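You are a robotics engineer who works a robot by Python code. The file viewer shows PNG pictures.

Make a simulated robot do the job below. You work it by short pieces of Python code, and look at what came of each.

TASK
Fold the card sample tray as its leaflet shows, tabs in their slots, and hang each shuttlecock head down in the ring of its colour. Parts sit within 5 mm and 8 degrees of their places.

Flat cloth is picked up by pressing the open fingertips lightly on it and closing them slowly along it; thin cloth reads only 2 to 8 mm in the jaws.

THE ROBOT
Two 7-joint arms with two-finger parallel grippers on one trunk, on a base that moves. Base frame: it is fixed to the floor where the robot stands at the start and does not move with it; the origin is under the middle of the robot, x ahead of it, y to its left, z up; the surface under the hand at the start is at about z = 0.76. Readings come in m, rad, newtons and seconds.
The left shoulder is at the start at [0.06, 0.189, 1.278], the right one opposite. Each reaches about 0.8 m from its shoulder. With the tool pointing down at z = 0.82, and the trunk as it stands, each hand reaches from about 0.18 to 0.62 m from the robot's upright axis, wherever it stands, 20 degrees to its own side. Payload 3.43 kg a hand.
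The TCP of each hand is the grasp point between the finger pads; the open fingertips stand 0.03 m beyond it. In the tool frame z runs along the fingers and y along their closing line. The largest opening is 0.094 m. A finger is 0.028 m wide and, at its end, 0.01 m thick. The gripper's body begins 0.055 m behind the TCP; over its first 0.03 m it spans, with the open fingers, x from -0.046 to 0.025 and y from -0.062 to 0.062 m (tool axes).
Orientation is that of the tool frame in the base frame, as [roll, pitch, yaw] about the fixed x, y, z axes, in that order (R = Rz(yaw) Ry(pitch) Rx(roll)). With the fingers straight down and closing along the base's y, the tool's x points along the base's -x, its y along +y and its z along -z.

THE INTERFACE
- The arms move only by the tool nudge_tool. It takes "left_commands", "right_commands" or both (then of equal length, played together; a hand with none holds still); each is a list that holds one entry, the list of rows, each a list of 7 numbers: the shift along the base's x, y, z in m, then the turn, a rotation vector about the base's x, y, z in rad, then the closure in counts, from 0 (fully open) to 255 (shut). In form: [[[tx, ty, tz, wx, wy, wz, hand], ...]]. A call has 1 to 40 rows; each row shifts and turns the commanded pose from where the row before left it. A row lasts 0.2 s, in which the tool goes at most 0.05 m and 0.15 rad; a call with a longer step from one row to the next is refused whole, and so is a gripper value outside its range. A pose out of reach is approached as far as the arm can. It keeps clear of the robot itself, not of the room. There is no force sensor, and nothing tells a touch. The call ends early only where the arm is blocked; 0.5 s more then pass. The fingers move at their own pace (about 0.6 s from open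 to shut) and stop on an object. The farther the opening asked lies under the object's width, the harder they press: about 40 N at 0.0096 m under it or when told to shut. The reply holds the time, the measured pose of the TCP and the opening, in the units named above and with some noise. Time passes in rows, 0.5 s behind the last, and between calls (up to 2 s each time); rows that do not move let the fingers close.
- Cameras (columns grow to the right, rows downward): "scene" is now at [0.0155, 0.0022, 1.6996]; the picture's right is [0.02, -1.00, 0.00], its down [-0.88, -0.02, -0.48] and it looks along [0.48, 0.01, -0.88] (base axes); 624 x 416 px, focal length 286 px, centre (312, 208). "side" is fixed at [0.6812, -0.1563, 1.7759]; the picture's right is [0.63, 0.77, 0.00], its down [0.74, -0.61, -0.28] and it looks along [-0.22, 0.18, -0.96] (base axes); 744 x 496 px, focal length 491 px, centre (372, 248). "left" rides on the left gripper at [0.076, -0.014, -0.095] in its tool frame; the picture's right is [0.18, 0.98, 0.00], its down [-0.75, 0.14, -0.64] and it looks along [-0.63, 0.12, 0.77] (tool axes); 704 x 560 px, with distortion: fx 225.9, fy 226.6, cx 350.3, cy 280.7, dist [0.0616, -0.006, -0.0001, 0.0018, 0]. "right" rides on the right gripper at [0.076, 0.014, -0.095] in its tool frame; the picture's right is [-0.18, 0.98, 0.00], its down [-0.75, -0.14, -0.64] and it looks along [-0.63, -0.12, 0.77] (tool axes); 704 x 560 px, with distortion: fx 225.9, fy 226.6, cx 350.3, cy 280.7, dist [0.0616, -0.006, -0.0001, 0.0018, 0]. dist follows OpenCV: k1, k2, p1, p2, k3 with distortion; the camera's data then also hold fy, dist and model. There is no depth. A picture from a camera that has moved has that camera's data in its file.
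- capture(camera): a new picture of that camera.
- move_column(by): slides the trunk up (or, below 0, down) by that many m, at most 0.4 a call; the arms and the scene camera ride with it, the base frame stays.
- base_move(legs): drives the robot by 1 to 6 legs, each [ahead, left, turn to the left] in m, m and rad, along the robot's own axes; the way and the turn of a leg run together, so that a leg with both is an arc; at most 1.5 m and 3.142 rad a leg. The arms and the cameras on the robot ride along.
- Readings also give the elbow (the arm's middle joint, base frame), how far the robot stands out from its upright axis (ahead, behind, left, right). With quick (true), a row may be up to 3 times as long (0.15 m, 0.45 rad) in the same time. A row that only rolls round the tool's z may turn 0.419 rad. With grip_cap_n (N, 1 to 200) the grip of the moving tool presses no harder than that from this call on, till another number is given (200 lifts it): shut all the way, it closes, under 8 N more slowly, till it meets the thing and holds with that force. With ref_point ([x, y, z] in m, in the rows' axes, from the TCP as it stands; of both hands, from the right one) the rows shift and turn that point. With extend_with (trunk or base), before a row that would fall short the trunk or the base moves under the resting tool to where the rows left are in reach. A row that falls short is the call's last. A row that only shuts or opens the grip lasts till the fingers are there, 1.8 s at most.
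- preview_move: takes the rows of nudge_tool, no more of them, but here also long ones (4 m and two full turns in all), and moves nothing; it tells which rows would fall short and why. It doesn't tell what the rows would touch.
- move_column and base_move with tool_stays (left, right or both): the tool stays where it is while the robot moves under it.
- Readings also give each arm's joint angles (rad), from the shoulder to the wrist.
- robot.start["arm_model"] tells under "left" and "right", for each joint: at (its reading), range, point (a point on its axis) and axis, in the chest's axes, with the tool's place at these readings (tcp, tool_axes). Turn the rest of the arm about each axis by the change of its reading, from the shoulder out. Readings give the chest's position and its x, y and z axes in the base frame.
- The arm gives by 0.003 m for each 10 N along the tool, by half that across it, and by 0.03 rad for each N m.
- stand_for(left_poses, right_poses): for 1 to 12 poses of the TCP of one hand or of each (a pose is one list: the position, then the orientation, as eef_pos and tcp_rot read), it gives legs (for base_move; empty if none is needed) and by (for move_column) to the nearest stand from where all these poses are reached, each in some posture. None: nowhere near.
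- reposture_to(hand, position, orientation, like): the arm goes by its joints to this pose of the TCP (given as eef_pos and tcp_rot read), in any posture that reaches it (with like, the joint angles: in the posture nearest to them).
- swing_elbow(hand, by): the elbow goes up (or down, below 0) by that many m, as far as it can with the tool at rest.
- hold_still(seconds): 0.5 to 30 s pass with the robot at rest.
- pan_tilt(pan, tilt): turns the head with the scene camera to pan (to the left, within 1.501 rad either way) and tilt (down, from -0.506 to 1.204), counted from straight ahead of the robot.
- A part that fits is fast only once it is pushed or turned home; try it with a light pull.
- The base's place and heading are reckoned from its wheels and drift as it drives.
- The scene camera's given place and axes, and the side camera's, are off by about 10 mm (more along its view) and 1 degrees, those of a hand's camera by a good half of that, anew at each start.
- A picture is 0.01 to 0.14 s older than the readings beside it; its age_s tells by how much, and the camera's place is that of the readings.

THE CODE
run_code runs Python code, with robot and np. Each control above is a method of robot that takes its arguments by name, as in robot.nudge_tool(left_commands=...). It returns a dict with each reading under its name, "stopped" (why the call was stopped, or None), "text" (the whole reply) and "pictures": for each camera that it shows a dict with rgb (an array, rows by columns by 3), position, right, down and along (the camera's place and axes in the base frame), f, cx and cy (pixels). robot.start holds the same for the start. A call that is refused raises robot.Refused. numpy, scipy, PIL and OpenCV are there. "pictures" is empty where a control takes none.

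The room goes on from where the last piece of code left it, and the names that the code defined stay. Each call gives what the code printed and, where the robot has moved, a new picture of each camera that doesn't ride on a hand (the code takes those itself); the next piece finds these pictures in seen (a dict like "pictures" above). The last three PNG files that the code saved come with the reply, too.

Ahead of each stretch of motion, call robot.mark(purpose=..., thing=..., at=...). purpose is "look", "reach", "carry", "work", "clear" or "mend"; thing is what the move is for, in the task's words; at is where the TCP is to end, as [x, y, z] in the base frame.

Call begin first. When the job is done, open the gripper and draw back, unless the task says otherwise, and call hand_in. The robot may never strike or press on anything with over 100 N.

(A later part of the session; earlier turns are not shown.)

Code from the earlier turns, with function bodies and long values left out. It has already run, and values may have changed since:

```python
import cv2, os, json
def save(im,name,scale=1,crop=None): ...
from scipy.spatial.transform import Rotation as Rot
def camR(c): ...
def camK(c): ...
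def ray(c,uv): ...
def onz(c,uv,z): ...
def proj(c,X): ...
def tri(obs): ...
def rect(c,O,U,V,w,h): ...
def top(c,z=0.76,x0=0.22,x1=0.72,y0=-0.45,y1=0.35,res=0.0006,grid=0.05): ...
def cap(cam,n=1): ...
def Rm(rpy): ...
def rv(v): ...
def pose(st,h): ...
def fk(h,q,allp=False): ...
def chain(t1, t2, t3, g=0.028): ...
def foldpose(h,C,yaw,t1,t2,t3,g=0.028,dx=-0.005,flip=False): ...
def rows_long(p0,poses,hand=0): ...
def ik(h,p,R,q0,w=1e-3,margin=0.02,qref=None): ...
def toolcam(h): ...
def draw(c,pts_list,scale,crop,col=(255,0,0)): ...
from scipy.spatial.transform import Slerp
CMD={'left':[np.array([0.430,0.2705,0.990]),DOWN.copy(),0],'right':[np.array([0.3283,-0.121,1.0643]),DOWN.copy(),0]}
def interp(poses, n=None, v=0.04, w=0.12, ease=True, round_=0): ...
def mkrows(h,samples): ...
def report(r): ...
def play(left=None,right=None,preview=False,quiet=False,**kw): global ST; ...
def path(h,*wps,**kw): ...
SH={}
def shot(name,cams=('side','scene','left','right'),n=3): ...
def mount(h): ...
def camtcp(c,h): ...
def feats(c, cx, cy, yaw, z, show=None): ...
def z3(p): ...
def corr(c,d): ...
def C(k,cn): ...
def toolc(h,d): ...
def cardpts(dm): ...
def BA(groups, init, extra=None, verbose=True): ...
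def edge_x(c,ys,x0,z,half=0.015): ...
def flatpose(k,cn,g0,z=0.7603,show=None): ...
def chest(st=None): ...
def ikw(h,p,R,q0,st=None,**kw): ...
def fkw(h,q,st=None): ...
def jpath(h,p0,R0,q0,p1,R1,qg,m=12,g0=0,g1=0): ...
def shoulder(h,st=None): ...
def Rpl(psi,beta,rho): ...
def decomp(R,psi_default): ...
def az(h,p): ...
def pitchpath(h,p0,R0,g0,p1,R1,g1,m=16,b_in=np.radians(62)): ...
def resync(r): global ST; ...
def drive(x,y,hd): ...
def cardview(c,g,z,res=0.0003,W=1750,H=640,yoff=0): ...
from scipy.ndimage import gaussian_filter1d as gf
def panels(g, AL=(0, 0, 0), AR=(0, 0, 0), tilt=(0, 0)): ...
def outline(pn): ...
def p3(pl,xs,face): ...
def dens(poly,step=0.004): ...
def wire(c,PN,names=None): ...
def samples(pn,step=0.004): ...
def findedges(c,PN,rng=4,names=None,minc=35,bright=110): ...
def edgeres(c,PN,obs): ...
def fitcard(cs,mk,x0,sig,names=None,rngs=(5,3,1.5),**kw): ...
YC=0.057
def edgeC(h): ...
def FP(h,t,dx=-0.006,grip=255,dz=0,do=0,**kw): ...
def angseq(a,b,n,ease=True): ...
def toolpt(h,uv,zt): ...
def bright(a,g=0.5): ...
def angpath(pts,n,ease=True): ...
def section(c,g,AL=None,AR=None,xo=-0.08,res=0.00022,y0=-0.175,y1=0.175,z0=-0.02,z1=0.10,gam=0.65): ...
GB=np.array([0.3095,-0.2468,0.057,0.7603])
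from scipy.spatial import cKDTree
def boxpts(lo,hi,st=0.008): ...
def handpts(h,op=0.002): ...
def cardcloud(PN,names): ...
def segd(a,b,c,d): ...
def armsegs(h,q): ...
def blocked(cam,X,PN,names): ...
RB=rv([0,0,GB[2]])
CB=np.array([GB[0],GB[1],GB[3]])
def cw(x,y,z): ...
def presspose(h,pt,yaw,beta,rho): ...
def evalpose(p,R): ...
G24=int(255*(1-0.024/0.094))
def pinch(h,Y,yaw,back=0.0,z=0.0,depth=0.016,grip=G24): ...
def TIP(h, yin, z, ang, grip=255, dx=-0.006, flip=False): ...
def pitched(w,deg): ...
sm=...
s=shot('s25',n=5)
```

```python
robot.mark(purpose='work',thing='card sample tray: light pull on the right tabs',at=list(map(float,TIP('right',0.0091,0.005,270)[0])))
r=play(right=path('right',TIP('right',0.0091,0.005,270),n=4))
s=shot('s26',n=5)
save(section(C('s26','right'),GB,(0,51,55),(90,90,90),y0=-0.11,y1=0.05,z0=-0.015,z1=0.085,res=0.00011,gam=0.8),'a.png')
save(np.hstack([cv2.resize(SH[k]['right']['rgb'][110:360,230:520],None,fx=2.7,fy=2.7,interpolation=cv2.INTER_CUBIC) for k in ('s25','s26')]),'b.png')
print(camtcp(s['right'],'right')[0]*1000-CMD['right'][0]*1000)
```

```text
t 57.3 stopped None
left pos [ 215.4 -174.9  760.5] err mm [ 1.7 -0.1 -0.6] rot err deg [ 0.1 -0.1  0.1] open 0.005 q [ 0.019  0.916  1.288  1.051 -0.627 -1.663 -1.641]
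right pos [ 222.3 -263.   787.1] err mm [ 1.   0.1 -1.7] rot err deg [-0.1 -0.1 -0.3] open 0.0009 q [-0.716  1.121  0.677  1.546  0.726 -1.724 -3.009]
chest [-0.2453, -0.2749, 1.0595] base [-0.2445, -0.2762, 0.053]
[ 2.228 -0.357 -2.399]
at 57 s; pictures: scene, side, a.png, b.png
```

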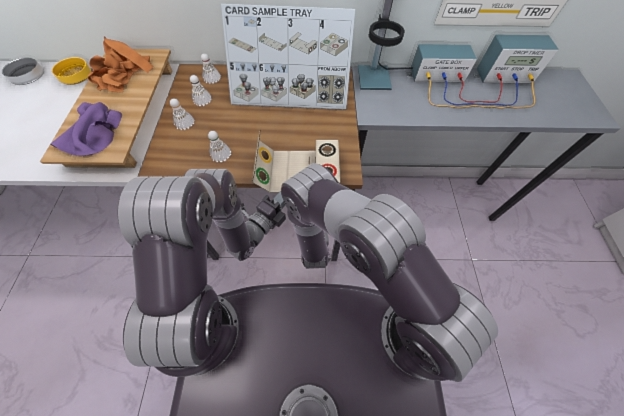

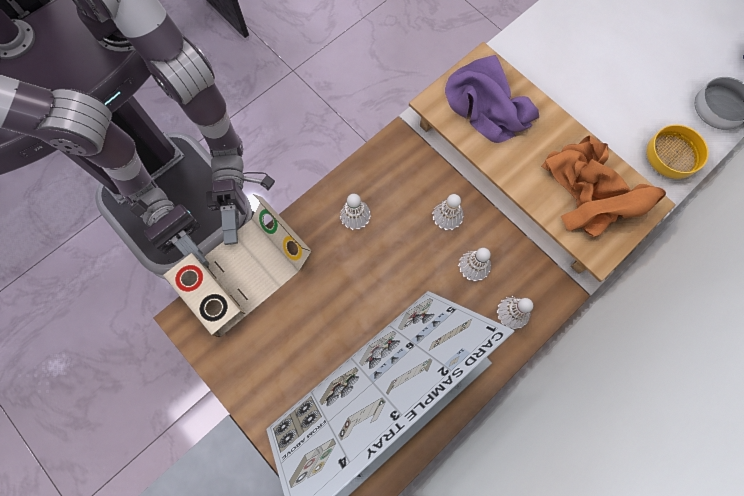

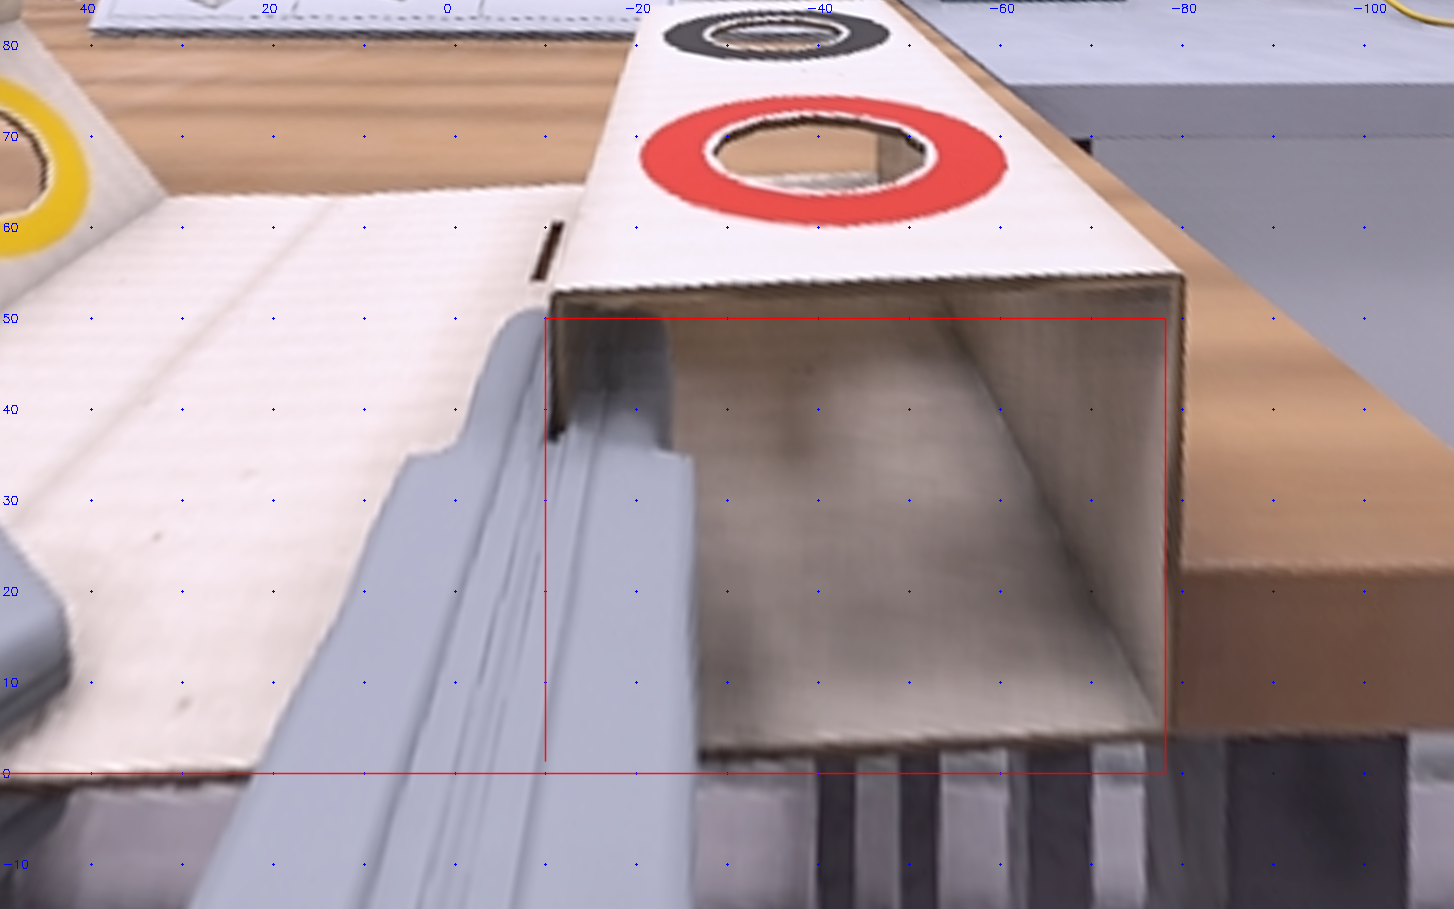

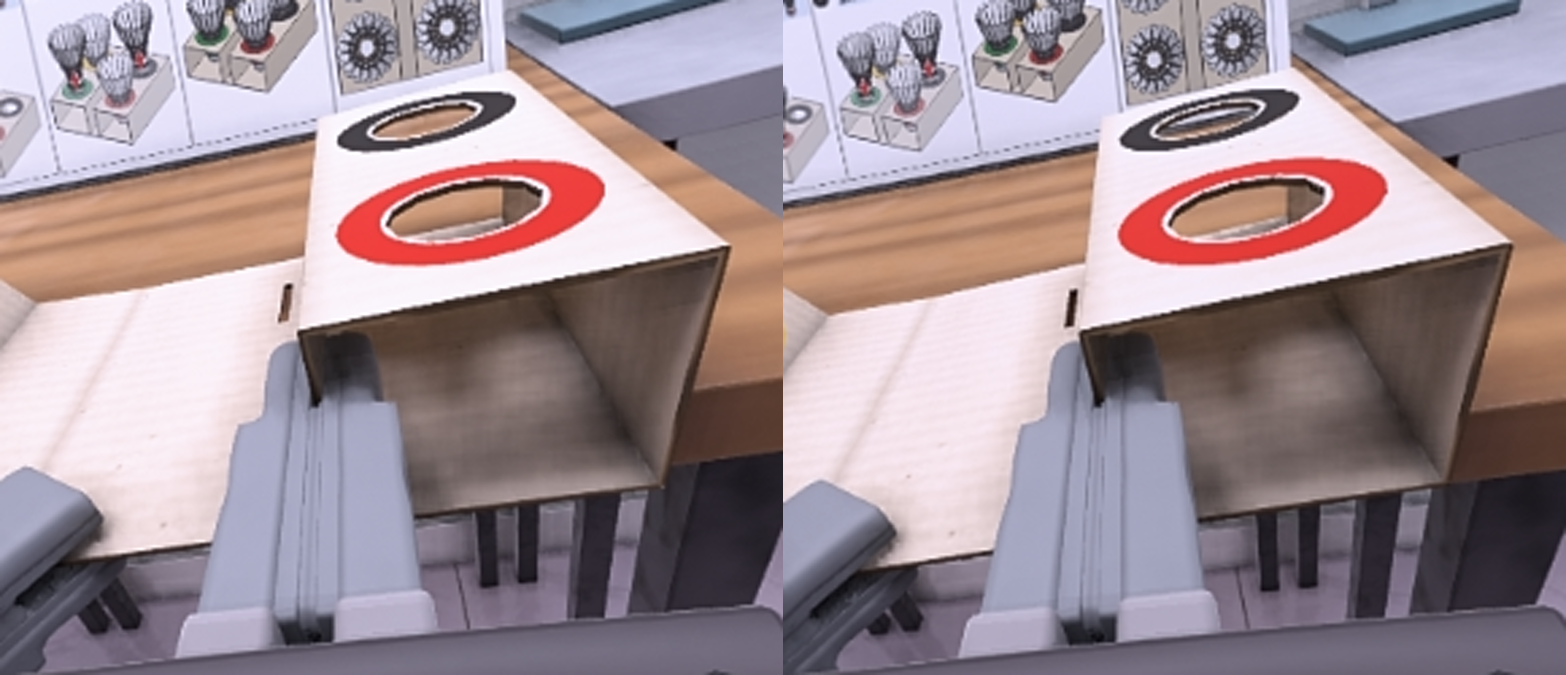

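```python
r=play(right=path('right',TIP('right',0.0091,0.0095,270),n=3))
s=shot('s27',n=5)
save(section(C('s27','right'),GB,(0,51,55),(90,90,90),y0=-0.11,y1=0.05,z0=-0.015,z1=0.085,res=0.00011,gam=0.8),'a.png')
save(np.hstack([cv2.resize(SH[k]['right']['rgb'][110:360,230:520],None,fx=2.7,fy=2.7,interpolation=cv2.INTER_CUBIC) for k in ('s24','s27')]),'b.png')
print(camtcp(s['right'],'right')[0]*1000-CMD['right'][0]*1000)
```

```text
t 58.4 stopped None
left pos [ 215.4 -175.   760.6] err mm [ 1.7 -0.2 -0.5] rot err deg [ 0.  -0.2  0.2] open 0.005 q [ 0.017  0.918  1.288  1.051 -0.623 -1.665 -1.641]
right pos [ 222.3 -262.1  792.4] err mm [ 1.   1.  -0.9] rot err deg [-0.1  0.1 -0.1] open 0.0009 q [-0.714  1.1    0.679  1.564  0.721 -1.723 -3.009]
chest [-0.2455, -0.2748, 1.0595] base [-0.2445, -0.2762, 0.053]
[2.452 0.043 0.086]
at 58 s; pictures: scene, side, a.png, b.png
```

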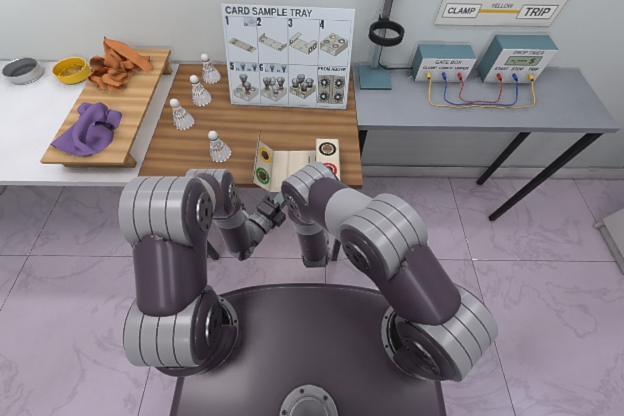

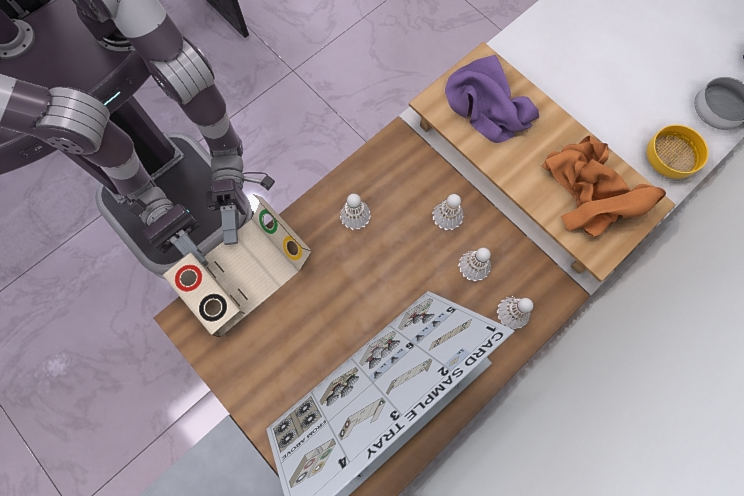

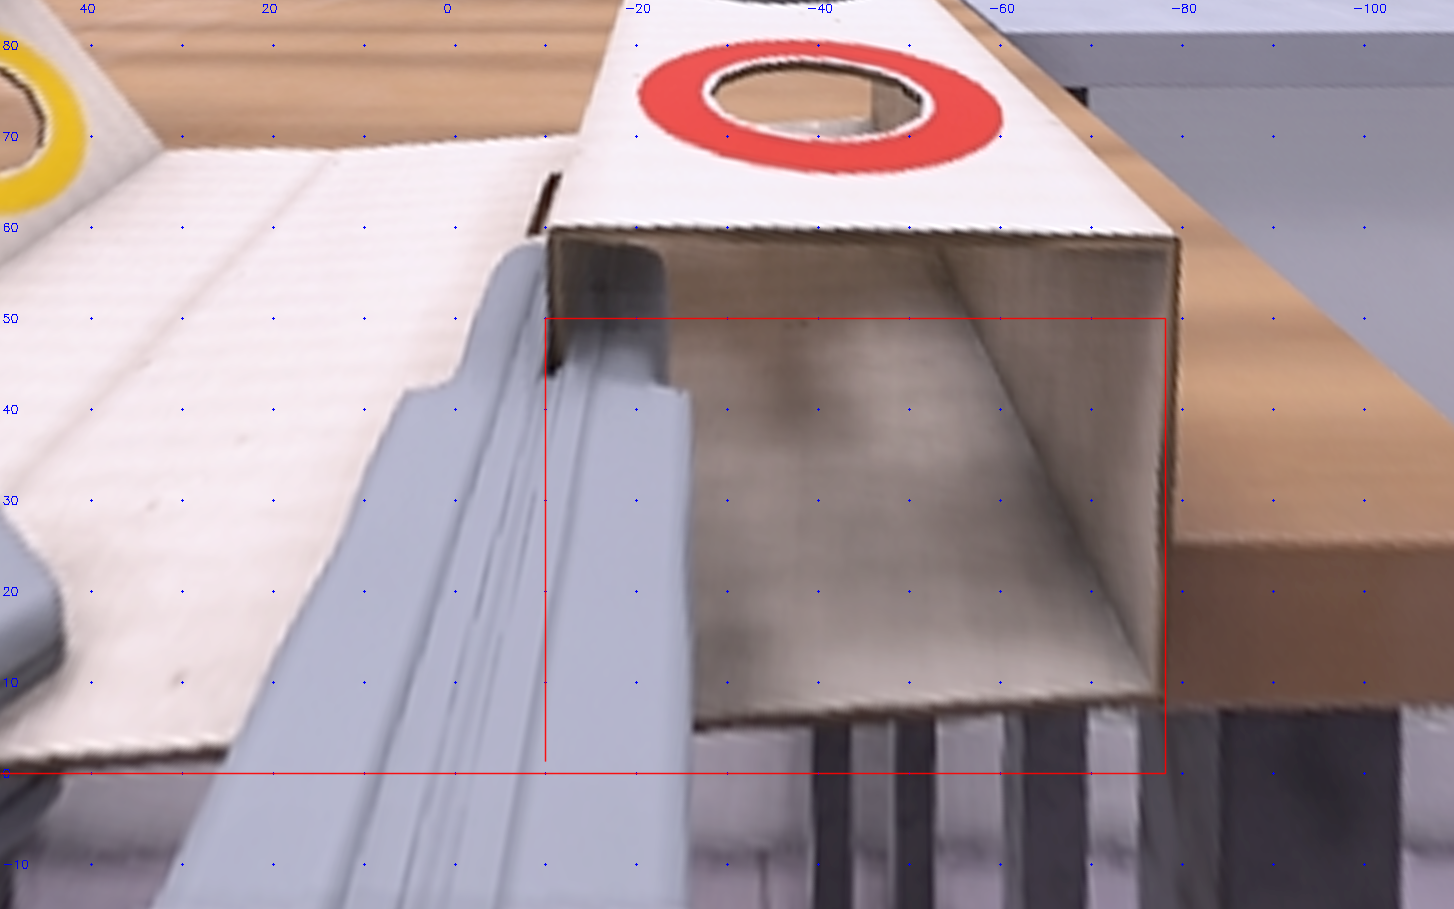

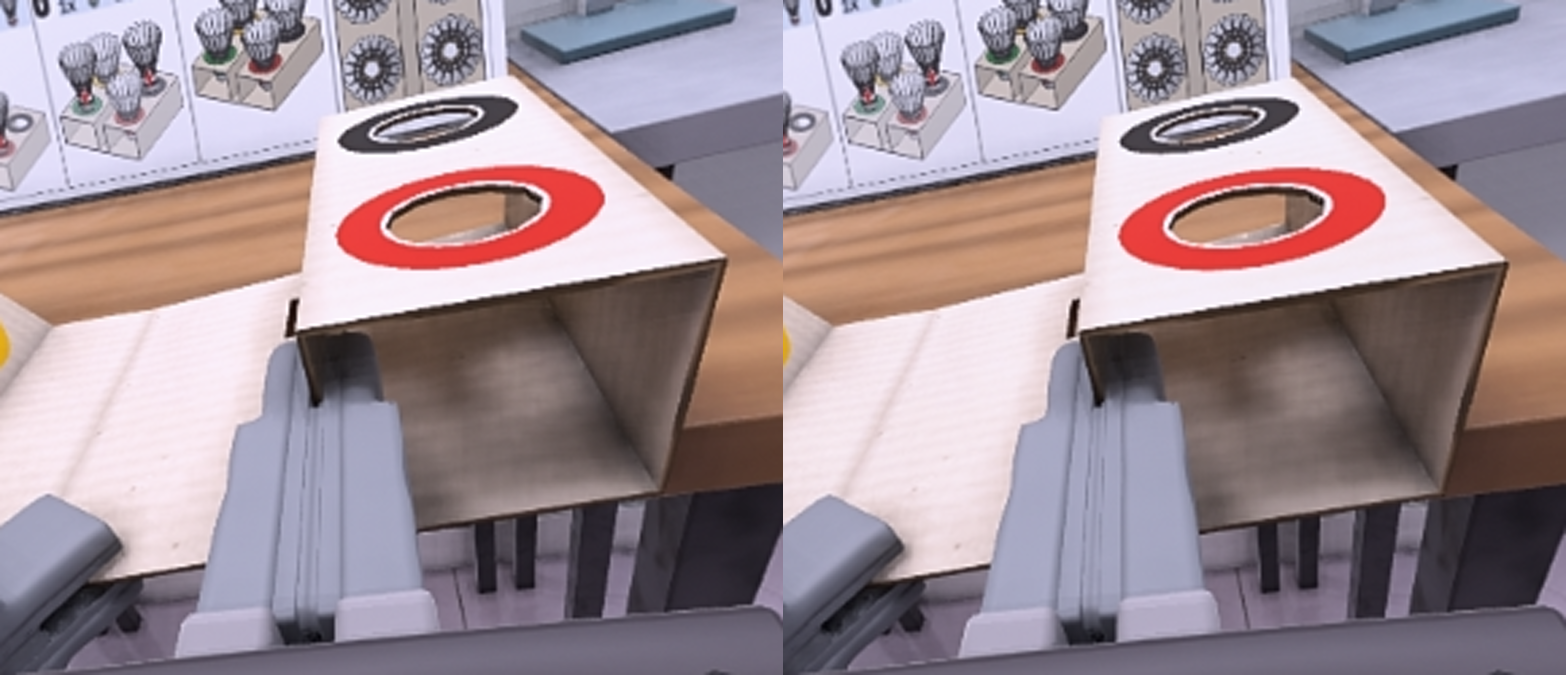

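```python
def secraw(c,g,y0,y1,z0,z1,res=0.0001,xo=-0.08):
    Rz=rv([0,0,g[2]]);W=int((y1-y0)/res);H=int((z1-z0)/res);O=np.array([g[0],g[1],g[3]])+Rz@np.array([xo,y1,z1])
    return rect(c,O,Rz@np.array([0,-res,0]),[0,0,-res],W,H).astype(float),y1-np.arange(W)*res,z1-np.arange(H)*res
def hline(c,y0,y1,z0,z1,pol=-1,ch=1):
    a,ys,zs=secraw(c,GB,y0,y1,z0,z1);d=pol*np.gradient(gf(gf(a[...,ch],3,axis=0),8,axis=1),axis=0);k=d.argmax(0)
    z=np.array([ (zs[max(0,i-6):i+7]*d[max(0,i-6):i+7,j]**2).sum()/(d[max(0,i-6):i+7,j]**2).sum() for j,i in enumerate(k)])
    return ys,z
for k in ['s21','s22','s23','s24','s25','s26','s27']:
    c=C(k,'right');cz=(c['position']-CB)@RB
    y1,z1=hline(c,0.031,0.046,-0.006,0.007);y2,z2=hline(c,-0.07,-0.032,-0.005,0.013)
    pb=np.polyfit(np.r_[y1,y2],np.r_[z1,z2],1)
    y3,z3=hline(c,-0.07,-0.02,0.044,0.062);pt=np.polyfit(y3,z3,1)
    y4,z4=hline(c,-0.125,-0.085,0.018,0.03);pe=np.polyfit(y4,z4,1)
    Tw=np.hypot(1,pt[0])
    print(k,'B tilt %.2f  table %.2f  T tilt %.2f  gap %.2f  Btop@-10 %.2f  tableedge %.2f'%(-np.degrees(pb[0]),-np.degrees(pe[0]),-np.degrees(pt[0]),1000*(np.polyval(pt,-0.01)-np.polyval(pb,-0.01)),1000*np.polyval(pb,-0.01),1000*np.polyval(pe,-0.1)),'wall h %.2f'%(1000*(np.polyval(pt,-0.078)-np.polyval(pb,-0.078))),'cam',cz*1000)
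```

```text
s21 B tilt 3.29  table 0.20  T tilt 0.42  gap 53.26  Btop@-10 6.71  tableedge 26.14 wall h 49.85 cam [-177.043  -24.804  108.55 ]
s22 B tilt 1.93  table 0.37  T tilt 2.45  gap 49.49  Btop@-10 2.68  tableedge 23.40 wall h 50.11 cam [-177.354  -26.789  101.335]
s23 B tilt 0.65  table 0.25  T tilt 1.23  gap 49.13  Btop@-10 1.50  tableedge 23.09 wall h 49.81 cam [-177.605  -27.589   99.045]
s24 B tilt 3.53  table 0.39  T tilt -0.28  gap 55.65  Btop@-10 3.94  tableedge 24.75 wall h 51.14 cam [-178.267  -27.039  109.723]
s25 B tilt 0.26  table 0.59  T tilt 0.85  gap 49.26  Btop@-10 -0.31  tableedge 22.87 wall h 49.96 cam [-176.294  -27.565   98.207]
s26 B tilt 2.44  table 0.48  T tilt 1.64  gap 51.37  Btop@-10 1.91  tableedge 22.54 wall h 50.42 cam [-177.665  -26.974  102.832]
s27 B tilt 3.38  table 0.25  T tilt -0.95  gap 55.36  Btop@-10 5.09  tableedge 25.42 wall h 50.22 cam [-177.261  -26.991  109.921]
at 58 s; pictures: none, as the robot has not moved
```

```python
robot.mark(purpose='mend',thing='card sample tray: press the right tabs home again',at=list(map(float,TIP('right',0.0091,-0.005,270)[0])))
sm=[TIP('right',0.0091,z,270) for z in (0.013,0.013,0.008,0.003)]+[pitched(TIP('right',0.0091,z,270),d) for z,d in ((-0.001,0.5),(-0.0035,1.0),(-0.0052,1.3),(-0.0052,1.3),(-0.0052,1.3),(-0.003,0.8),(-0.001,0.4))]
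G10=int(255*(1-0.011/0.094))
sm+=[pitched(TIP('right',0.0091,-0.001,270,grip=G10),0.4)]*2
r=play(right=sm)
s=shot('s28',n=5)
save(section(C('s28','right'),GB,(0,51,55),(90,90,90),y0=-0.11,y1=0.05,z0=-0.015,z1=0.085,res=0.00011,gam=0.8),'a.png')
save(s['side'],'b.png',8,(150,230,290,360))
print(camtcp(s['right'],'right')[0]*1000-CMD['right'][0]*1000)
```

```text
t 61.2 stopped None
left pos [ 214.3 -174.5  759.6] err mm [ 0.6  0.3 -1.5] rot err deg [0.  0.1 0. ] open 0.005 q [ 0.017  0.918  1.288  1.051 -0.627 -1.663 -1.641]
right pos [ 220.3 -262.6  782.4] err mm [-1.   0.5 -0.4] rot err deg [-0.   0.2 -0. ] open 0.0109 q [-0.717  1.157  0.627  1.574  0.724 -1.726 -2.998]
chest [-0.2451, -0.2747, 1.0594] base [-0.2445, -0.2762, 0.053]
[1.289 0.758 0.455]
at 61 s; pictures: scene, side, a.png, b.png
```

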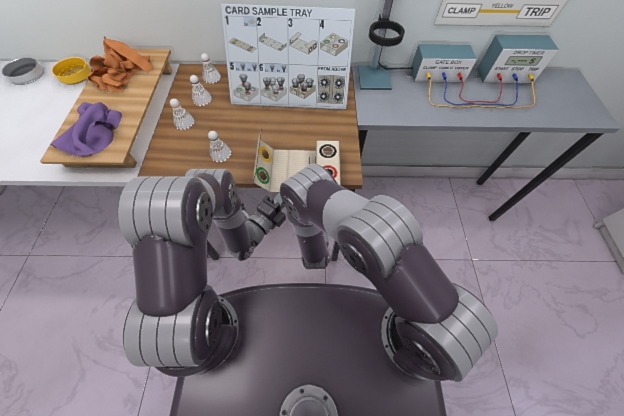

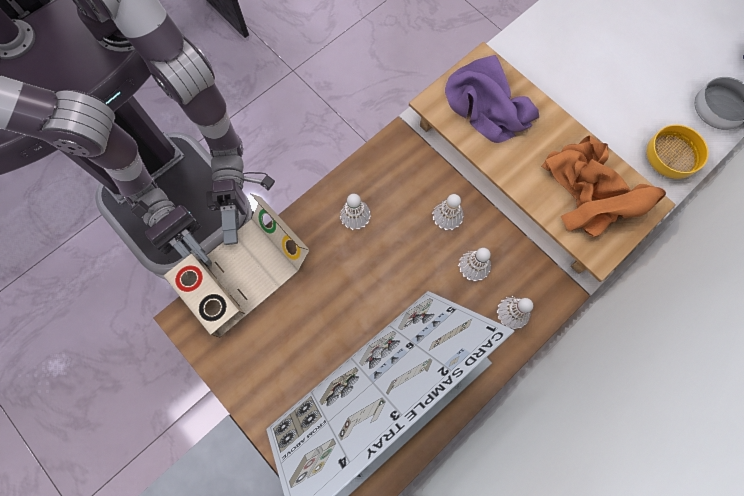

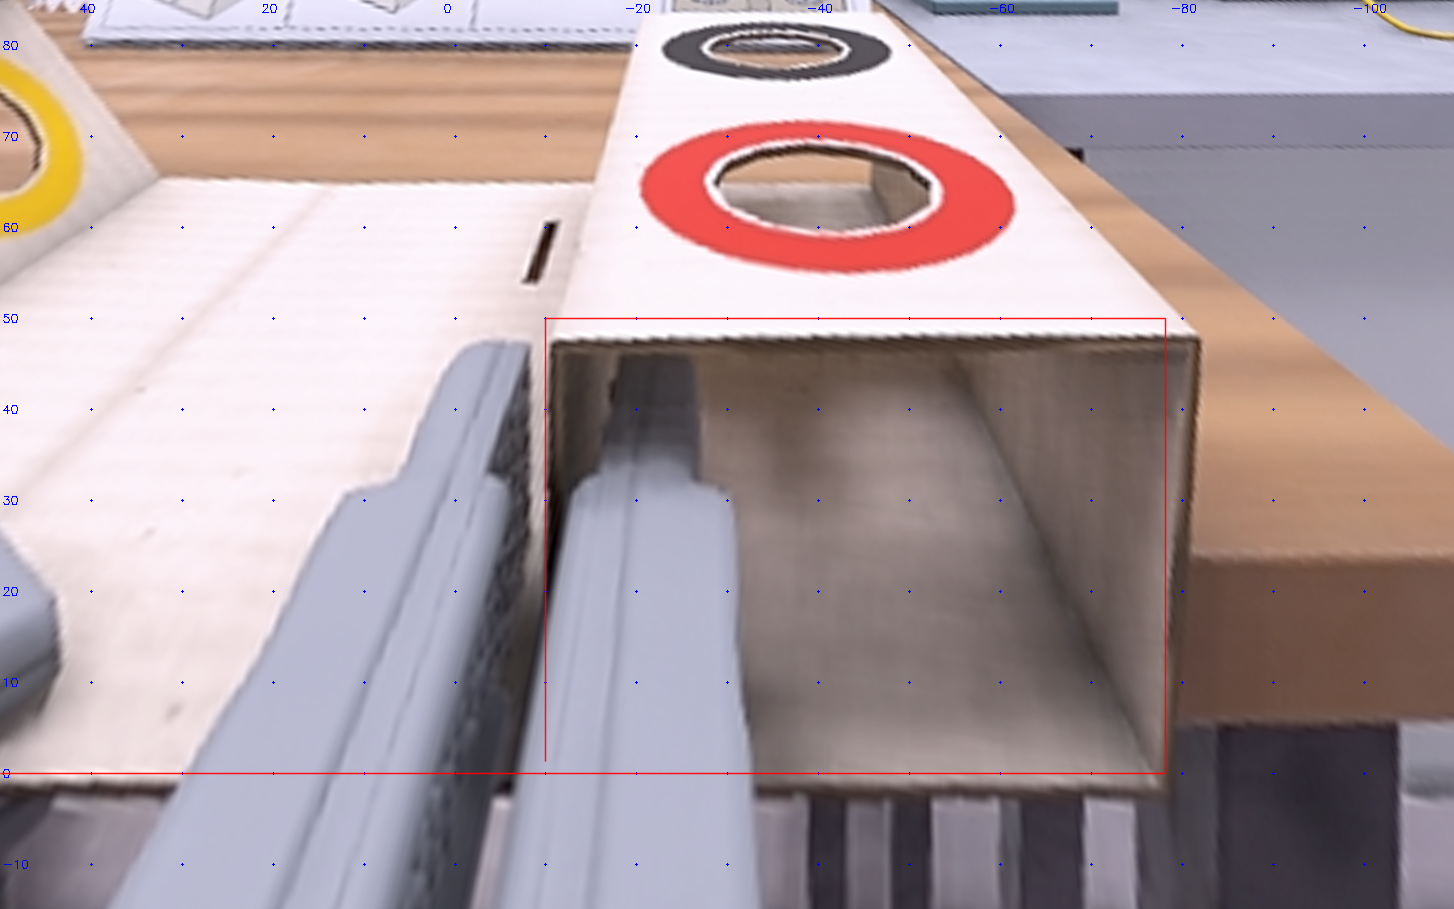

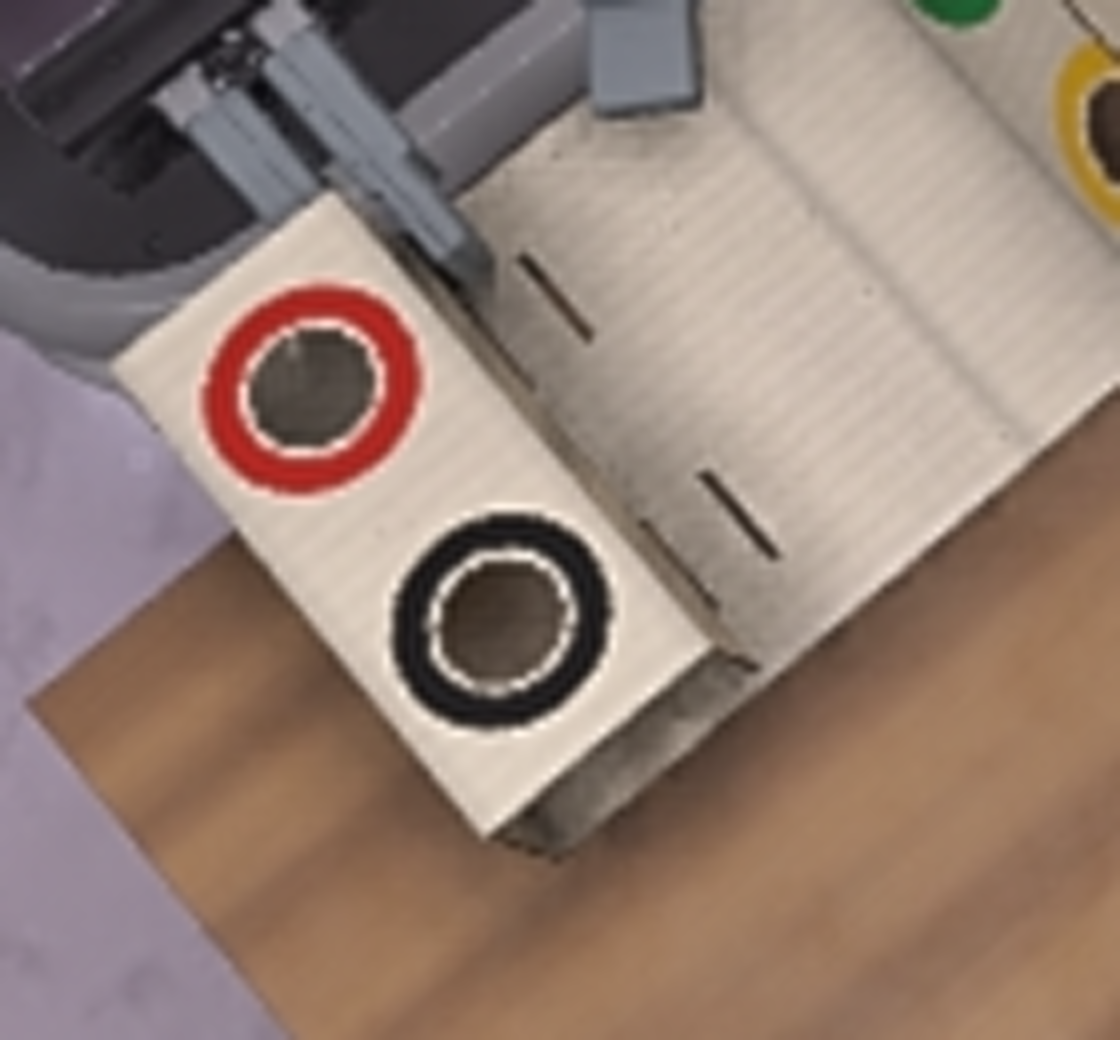

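```python
robot.mark(purpose='reach',thing='card sample tray: left flap, while the right hand takes the base',at=list(map(float,FP('left',(0,51,55))[0])))
pR,RR,_=CMD['right'];pL,RL,_=CMD['left']
preR=pinch('right',0.040,42,back=0.044,z=0.0,depth=0.015);preR=(preR[0]-[0.0025,0,0],preR[1],G24)
outR=(pR+RB@np.array([-0.038,0,0.002]),RR,G10)
midR=((outR[0]+preR[0])/2+RB@np.array([-0.012,0,0.004]),Slerp([0,1],Rot.from_matrix([RR,preR[1]]))(0.5).as_matrix(),(G10+G24)/2)
smR=interp([(pR,RR,G10),outR],n=3,ease=False)+interp([outR,midR,preR],n=15,round_=1)
preL=FP('left',(0,51,55),dx=-0.046,grip=G24,do=-0.002)
outL=(pL-RL[:,2]*0.042,RL,G24)
midL=((outL[0]+preL[0])/2+RB@np.array([-0.01,0,0]),Slerp([0,1],Rot.from_matrix([RL,preL[1]]))(0.5).as_matrix(),G24)
smL=[(pL,RL,255)]*2+[(pL,RL,G24)]+interp([(pL,RL,G24),outL],n=3,ease=False)+interp([outL,midL,preL],n=12,round_=1)
for h,sm in (('left',smL),('right',smR)):
    pts=[np.vstack(handpts(h,0.024))@R.T+p for p,R,g in sm]
    print(h,[round(float(((q-CB)@RB)[:,0].max()*1000)) for q in pts])
print([round(1000*cKDTree(np.vstack(handpts('left',0.024))@a[1].T+a[0]).query(np.vstack(handpts('right',0.024))@b[1].T+b[0])[0].min()) for a,b in zip(smL,smR)])
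r=play(left=smL,right=smR)
if r:
    s=shot('s29',n=5)
    save(np.vstack([section(C('s29',h),GB,(0,51,55),(90,90,90),y0=-0.12,y1=0.23,z1=0.11) for h in ('left','right')]),'a.png')
    save(s['side'],'b.png',5,(110,170,340,370));save(np.hstack([bright(s[h]['rgb'],0.75) for h in ('left','right')]),'c.png',1.15)
    for h in ['left','right']: print(camtcp(s[h],h)[0]*1000-CMD[h][0]*1000)
```

```text
left [-60, -60, -60, -71, -82, -94, -95, -95, -97, -98, -100, -102, -101, -100, -99, -99, -99, -98]
right [-72, -84, -97, -97, -97, -97, -98, -98, -99, -100, -100, -98, -96, -95, -94, -93, -92, -91]
[28, 28, 34, 39, 51, 66, 76, 85, 93, 102, 113, 125, 138, 151, 164, 175, 184, 189]
t 65.3 stopped None
left pos [172.5 -93.5 840.7] err mm [ 0.3 -0.2 -1.7] rot err deg [0.1 0.1 0.4] open 0.0241 q [-0.18   0.497  1.44   1.497  0.195 -1.859 -0.223]
right pos [ 193.1 -342.   760.1] err mm [ 0.8  1.  -0.2] rot err deg [-0.1 -0.2 -0.1] open 0.0244 q [ 0.169  1.215  0.724  1.545 -0.934 -1.784 -1.85 ]
chest [-0.2443, -0.2755, 1.0604] base [-0.2445, -0.2762, 0.053]
[ 2.662  1.109 -1.825]
[1.235 0.171 0.039]
at 65 s; pictures: scene, side, a.png, b.png, c.png
```

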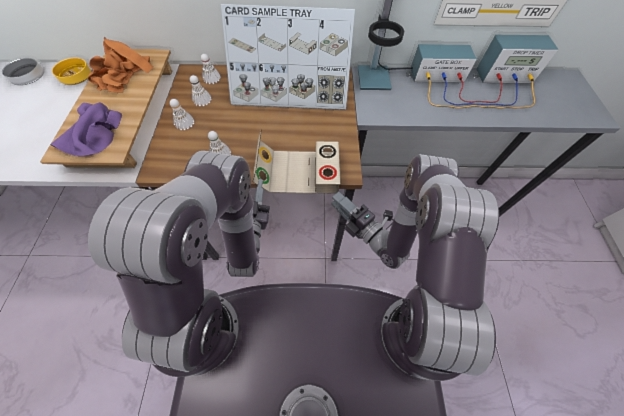

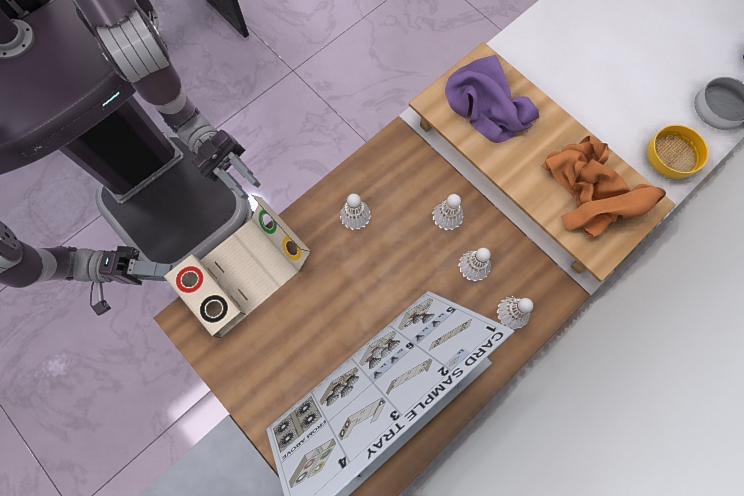

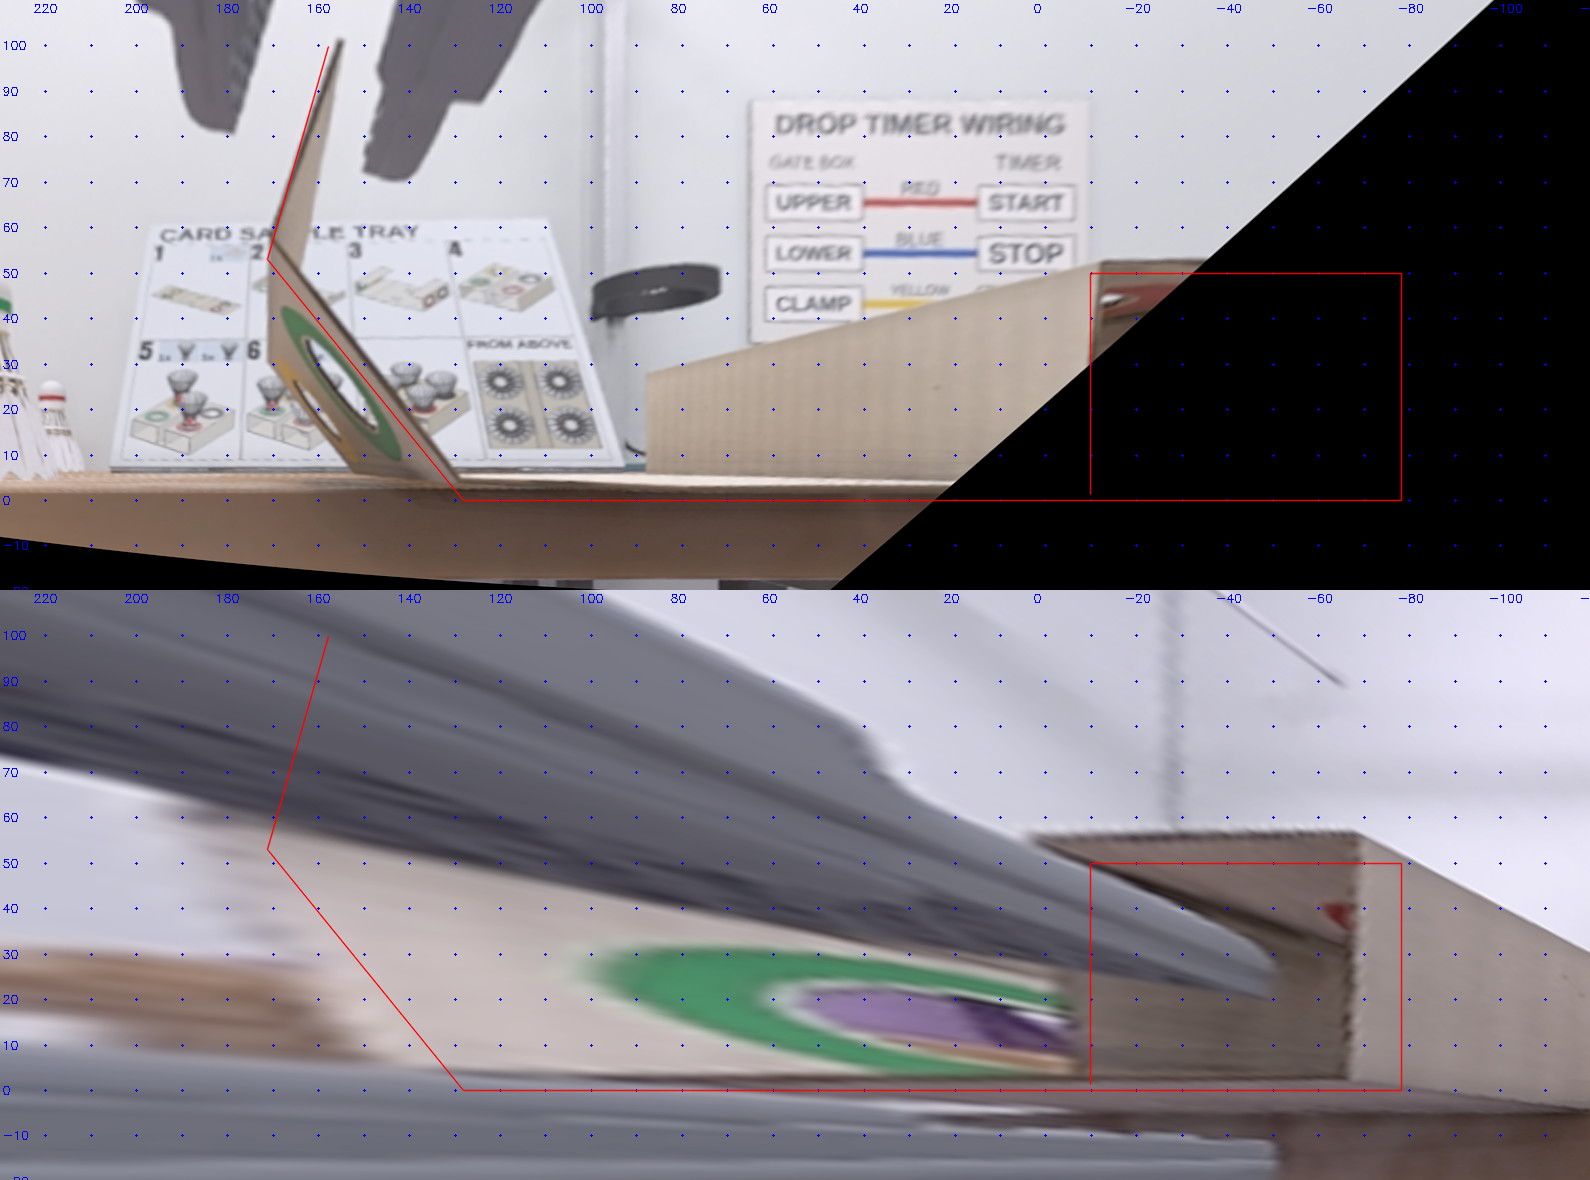

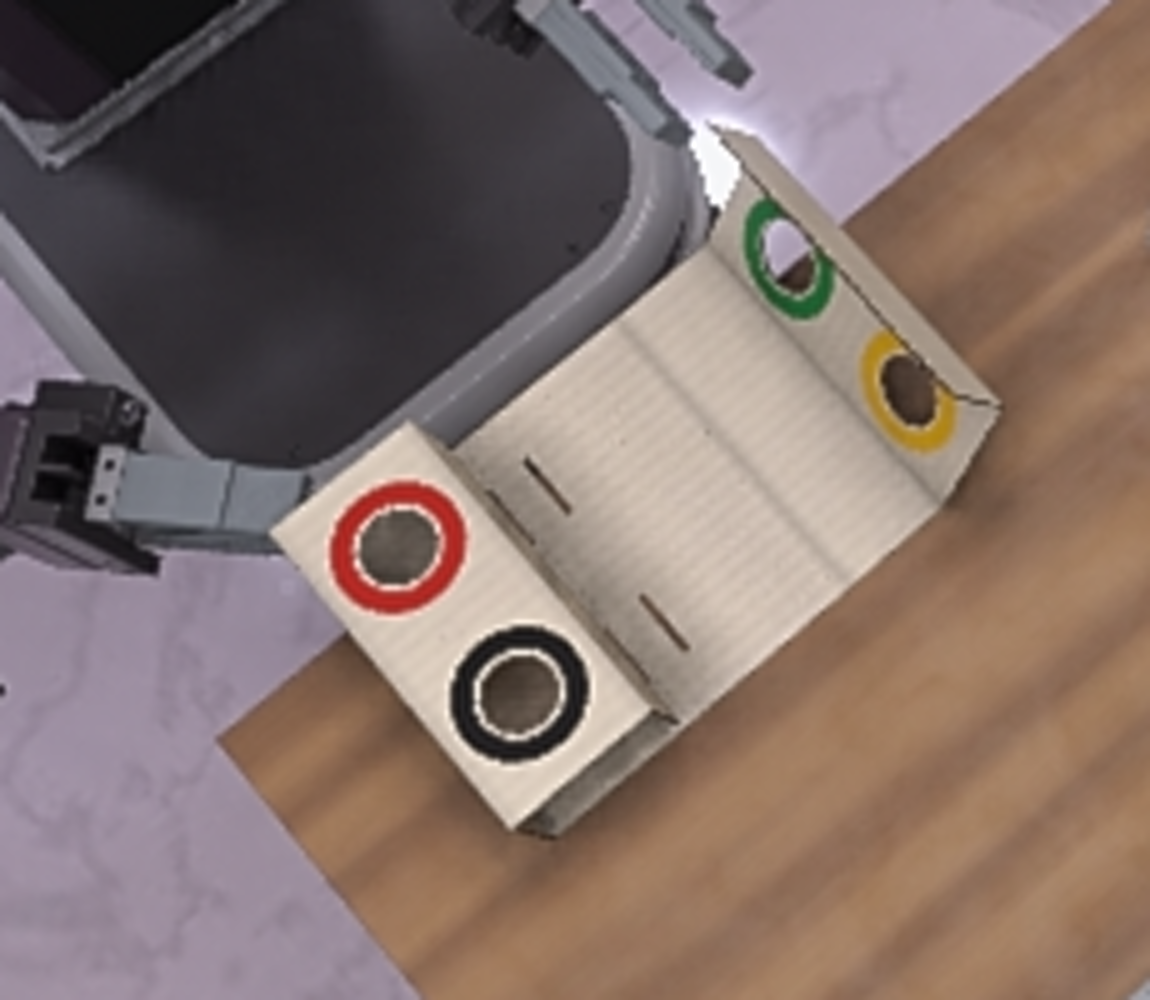

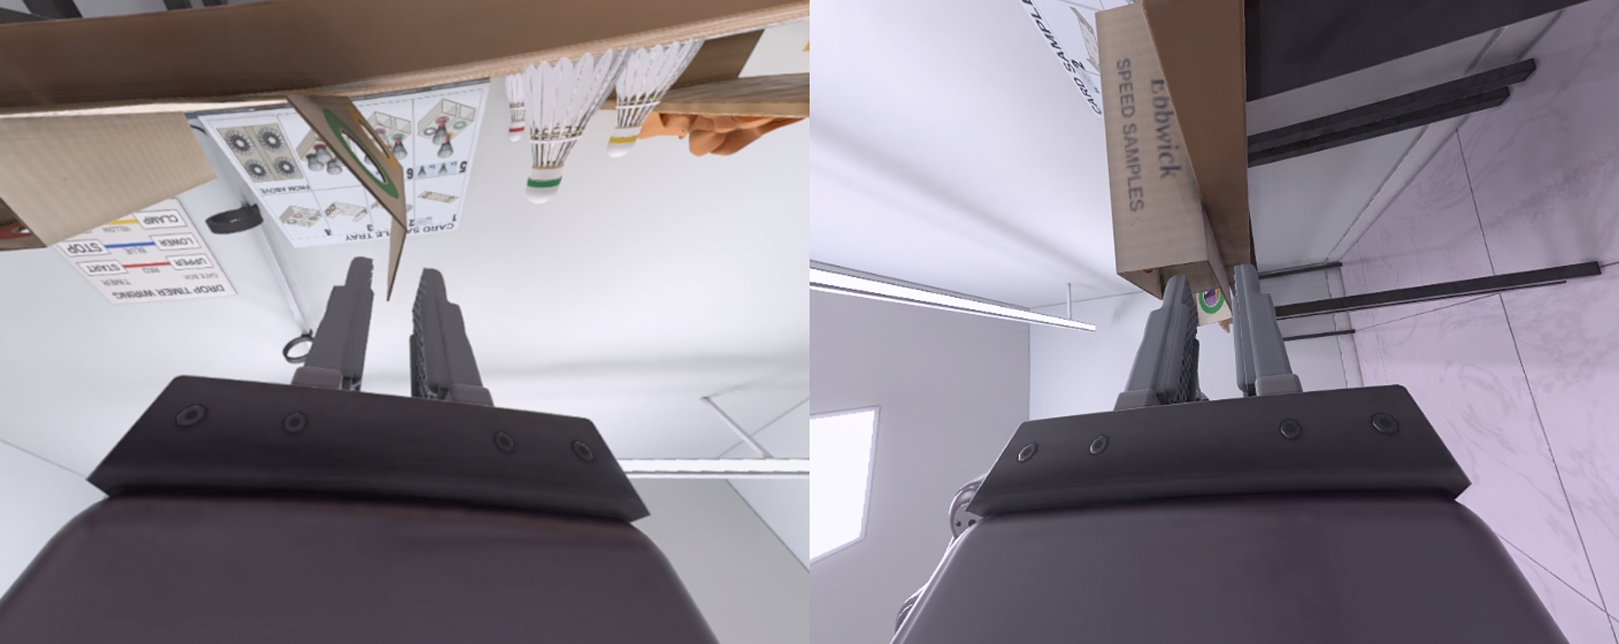

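```python
mk=lambda v:panels(v[:4],(v[4],v[5],v[6]),(v[7],180-v[7],v[7]))
for k,A in (('s17',None),('s29',1)):
    if A is None:
        x=fitcard([C(k,'side')],lambda v:panels([*v[:3],0.7603],(0,90,90),(0,90,90)),[0.3155,-0.244,0.057],[.003,.003,.01],names=['B'])
    else:
        x=fitcard([C(k,'side')],lambda v:panels([*v[:3],0.7603],(0,v[3],v[4]),(v[5],180-v[5],v[5])),[0.3155,-0.244,0.057,51,55,87],[.003,.003,.01,4,4,4],names=['B','WL','TL','TR'],minc=25)
    print(k,x[:3]*1000,x[3:])
c=C('s29','side');save(draw(c,wire(c,panels([*x[:3],0.7603],(0,x[3],x[4]),(x[5],180-x[5],x[5]))),6,(150,180,330,350)),'a.png')
x=fitcard([C('s29','scene')],lambda v:panels([*v[:3],0.7603],(0,v[3],v[4]),(v[5],180-v[5],v[5])),[0.309,-0.247,0.057,51,55,87],[.003,.003,.01,2,2,2],names=['B','WL','TL','TR'],minc=25,rngs=(2,1.5));print('scene',x[:3]*1000,x[3:])
save(np.hstack([bright(cv2.resize(SH['s29']['left']['rgb'][60:290,130:400],None,fx=3.5,fy=3.5,interpolation=cv2.INTER_CUBIC),.7),bright(cv2.resize(SH['s29']['right']['rgb'][60:290,230:410],None,fx=3.5,fy=3.5,interpolation=cv2.INTER_CUBIC),.7)]),'b.png')
```

```text
n [142] mad [0.07]
s17 [ 315.479 -244.038   52.994] []
n [299] mad [0.11]
s29 [ 315.188 -243.698   55.334] [54.669 55.    87.281]
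n [290] mad [0.17]
scene [ 308.033 -247.025   45.556] [51.726 55.    87.423]
at 65 s; pictures: a.png, b.png
```

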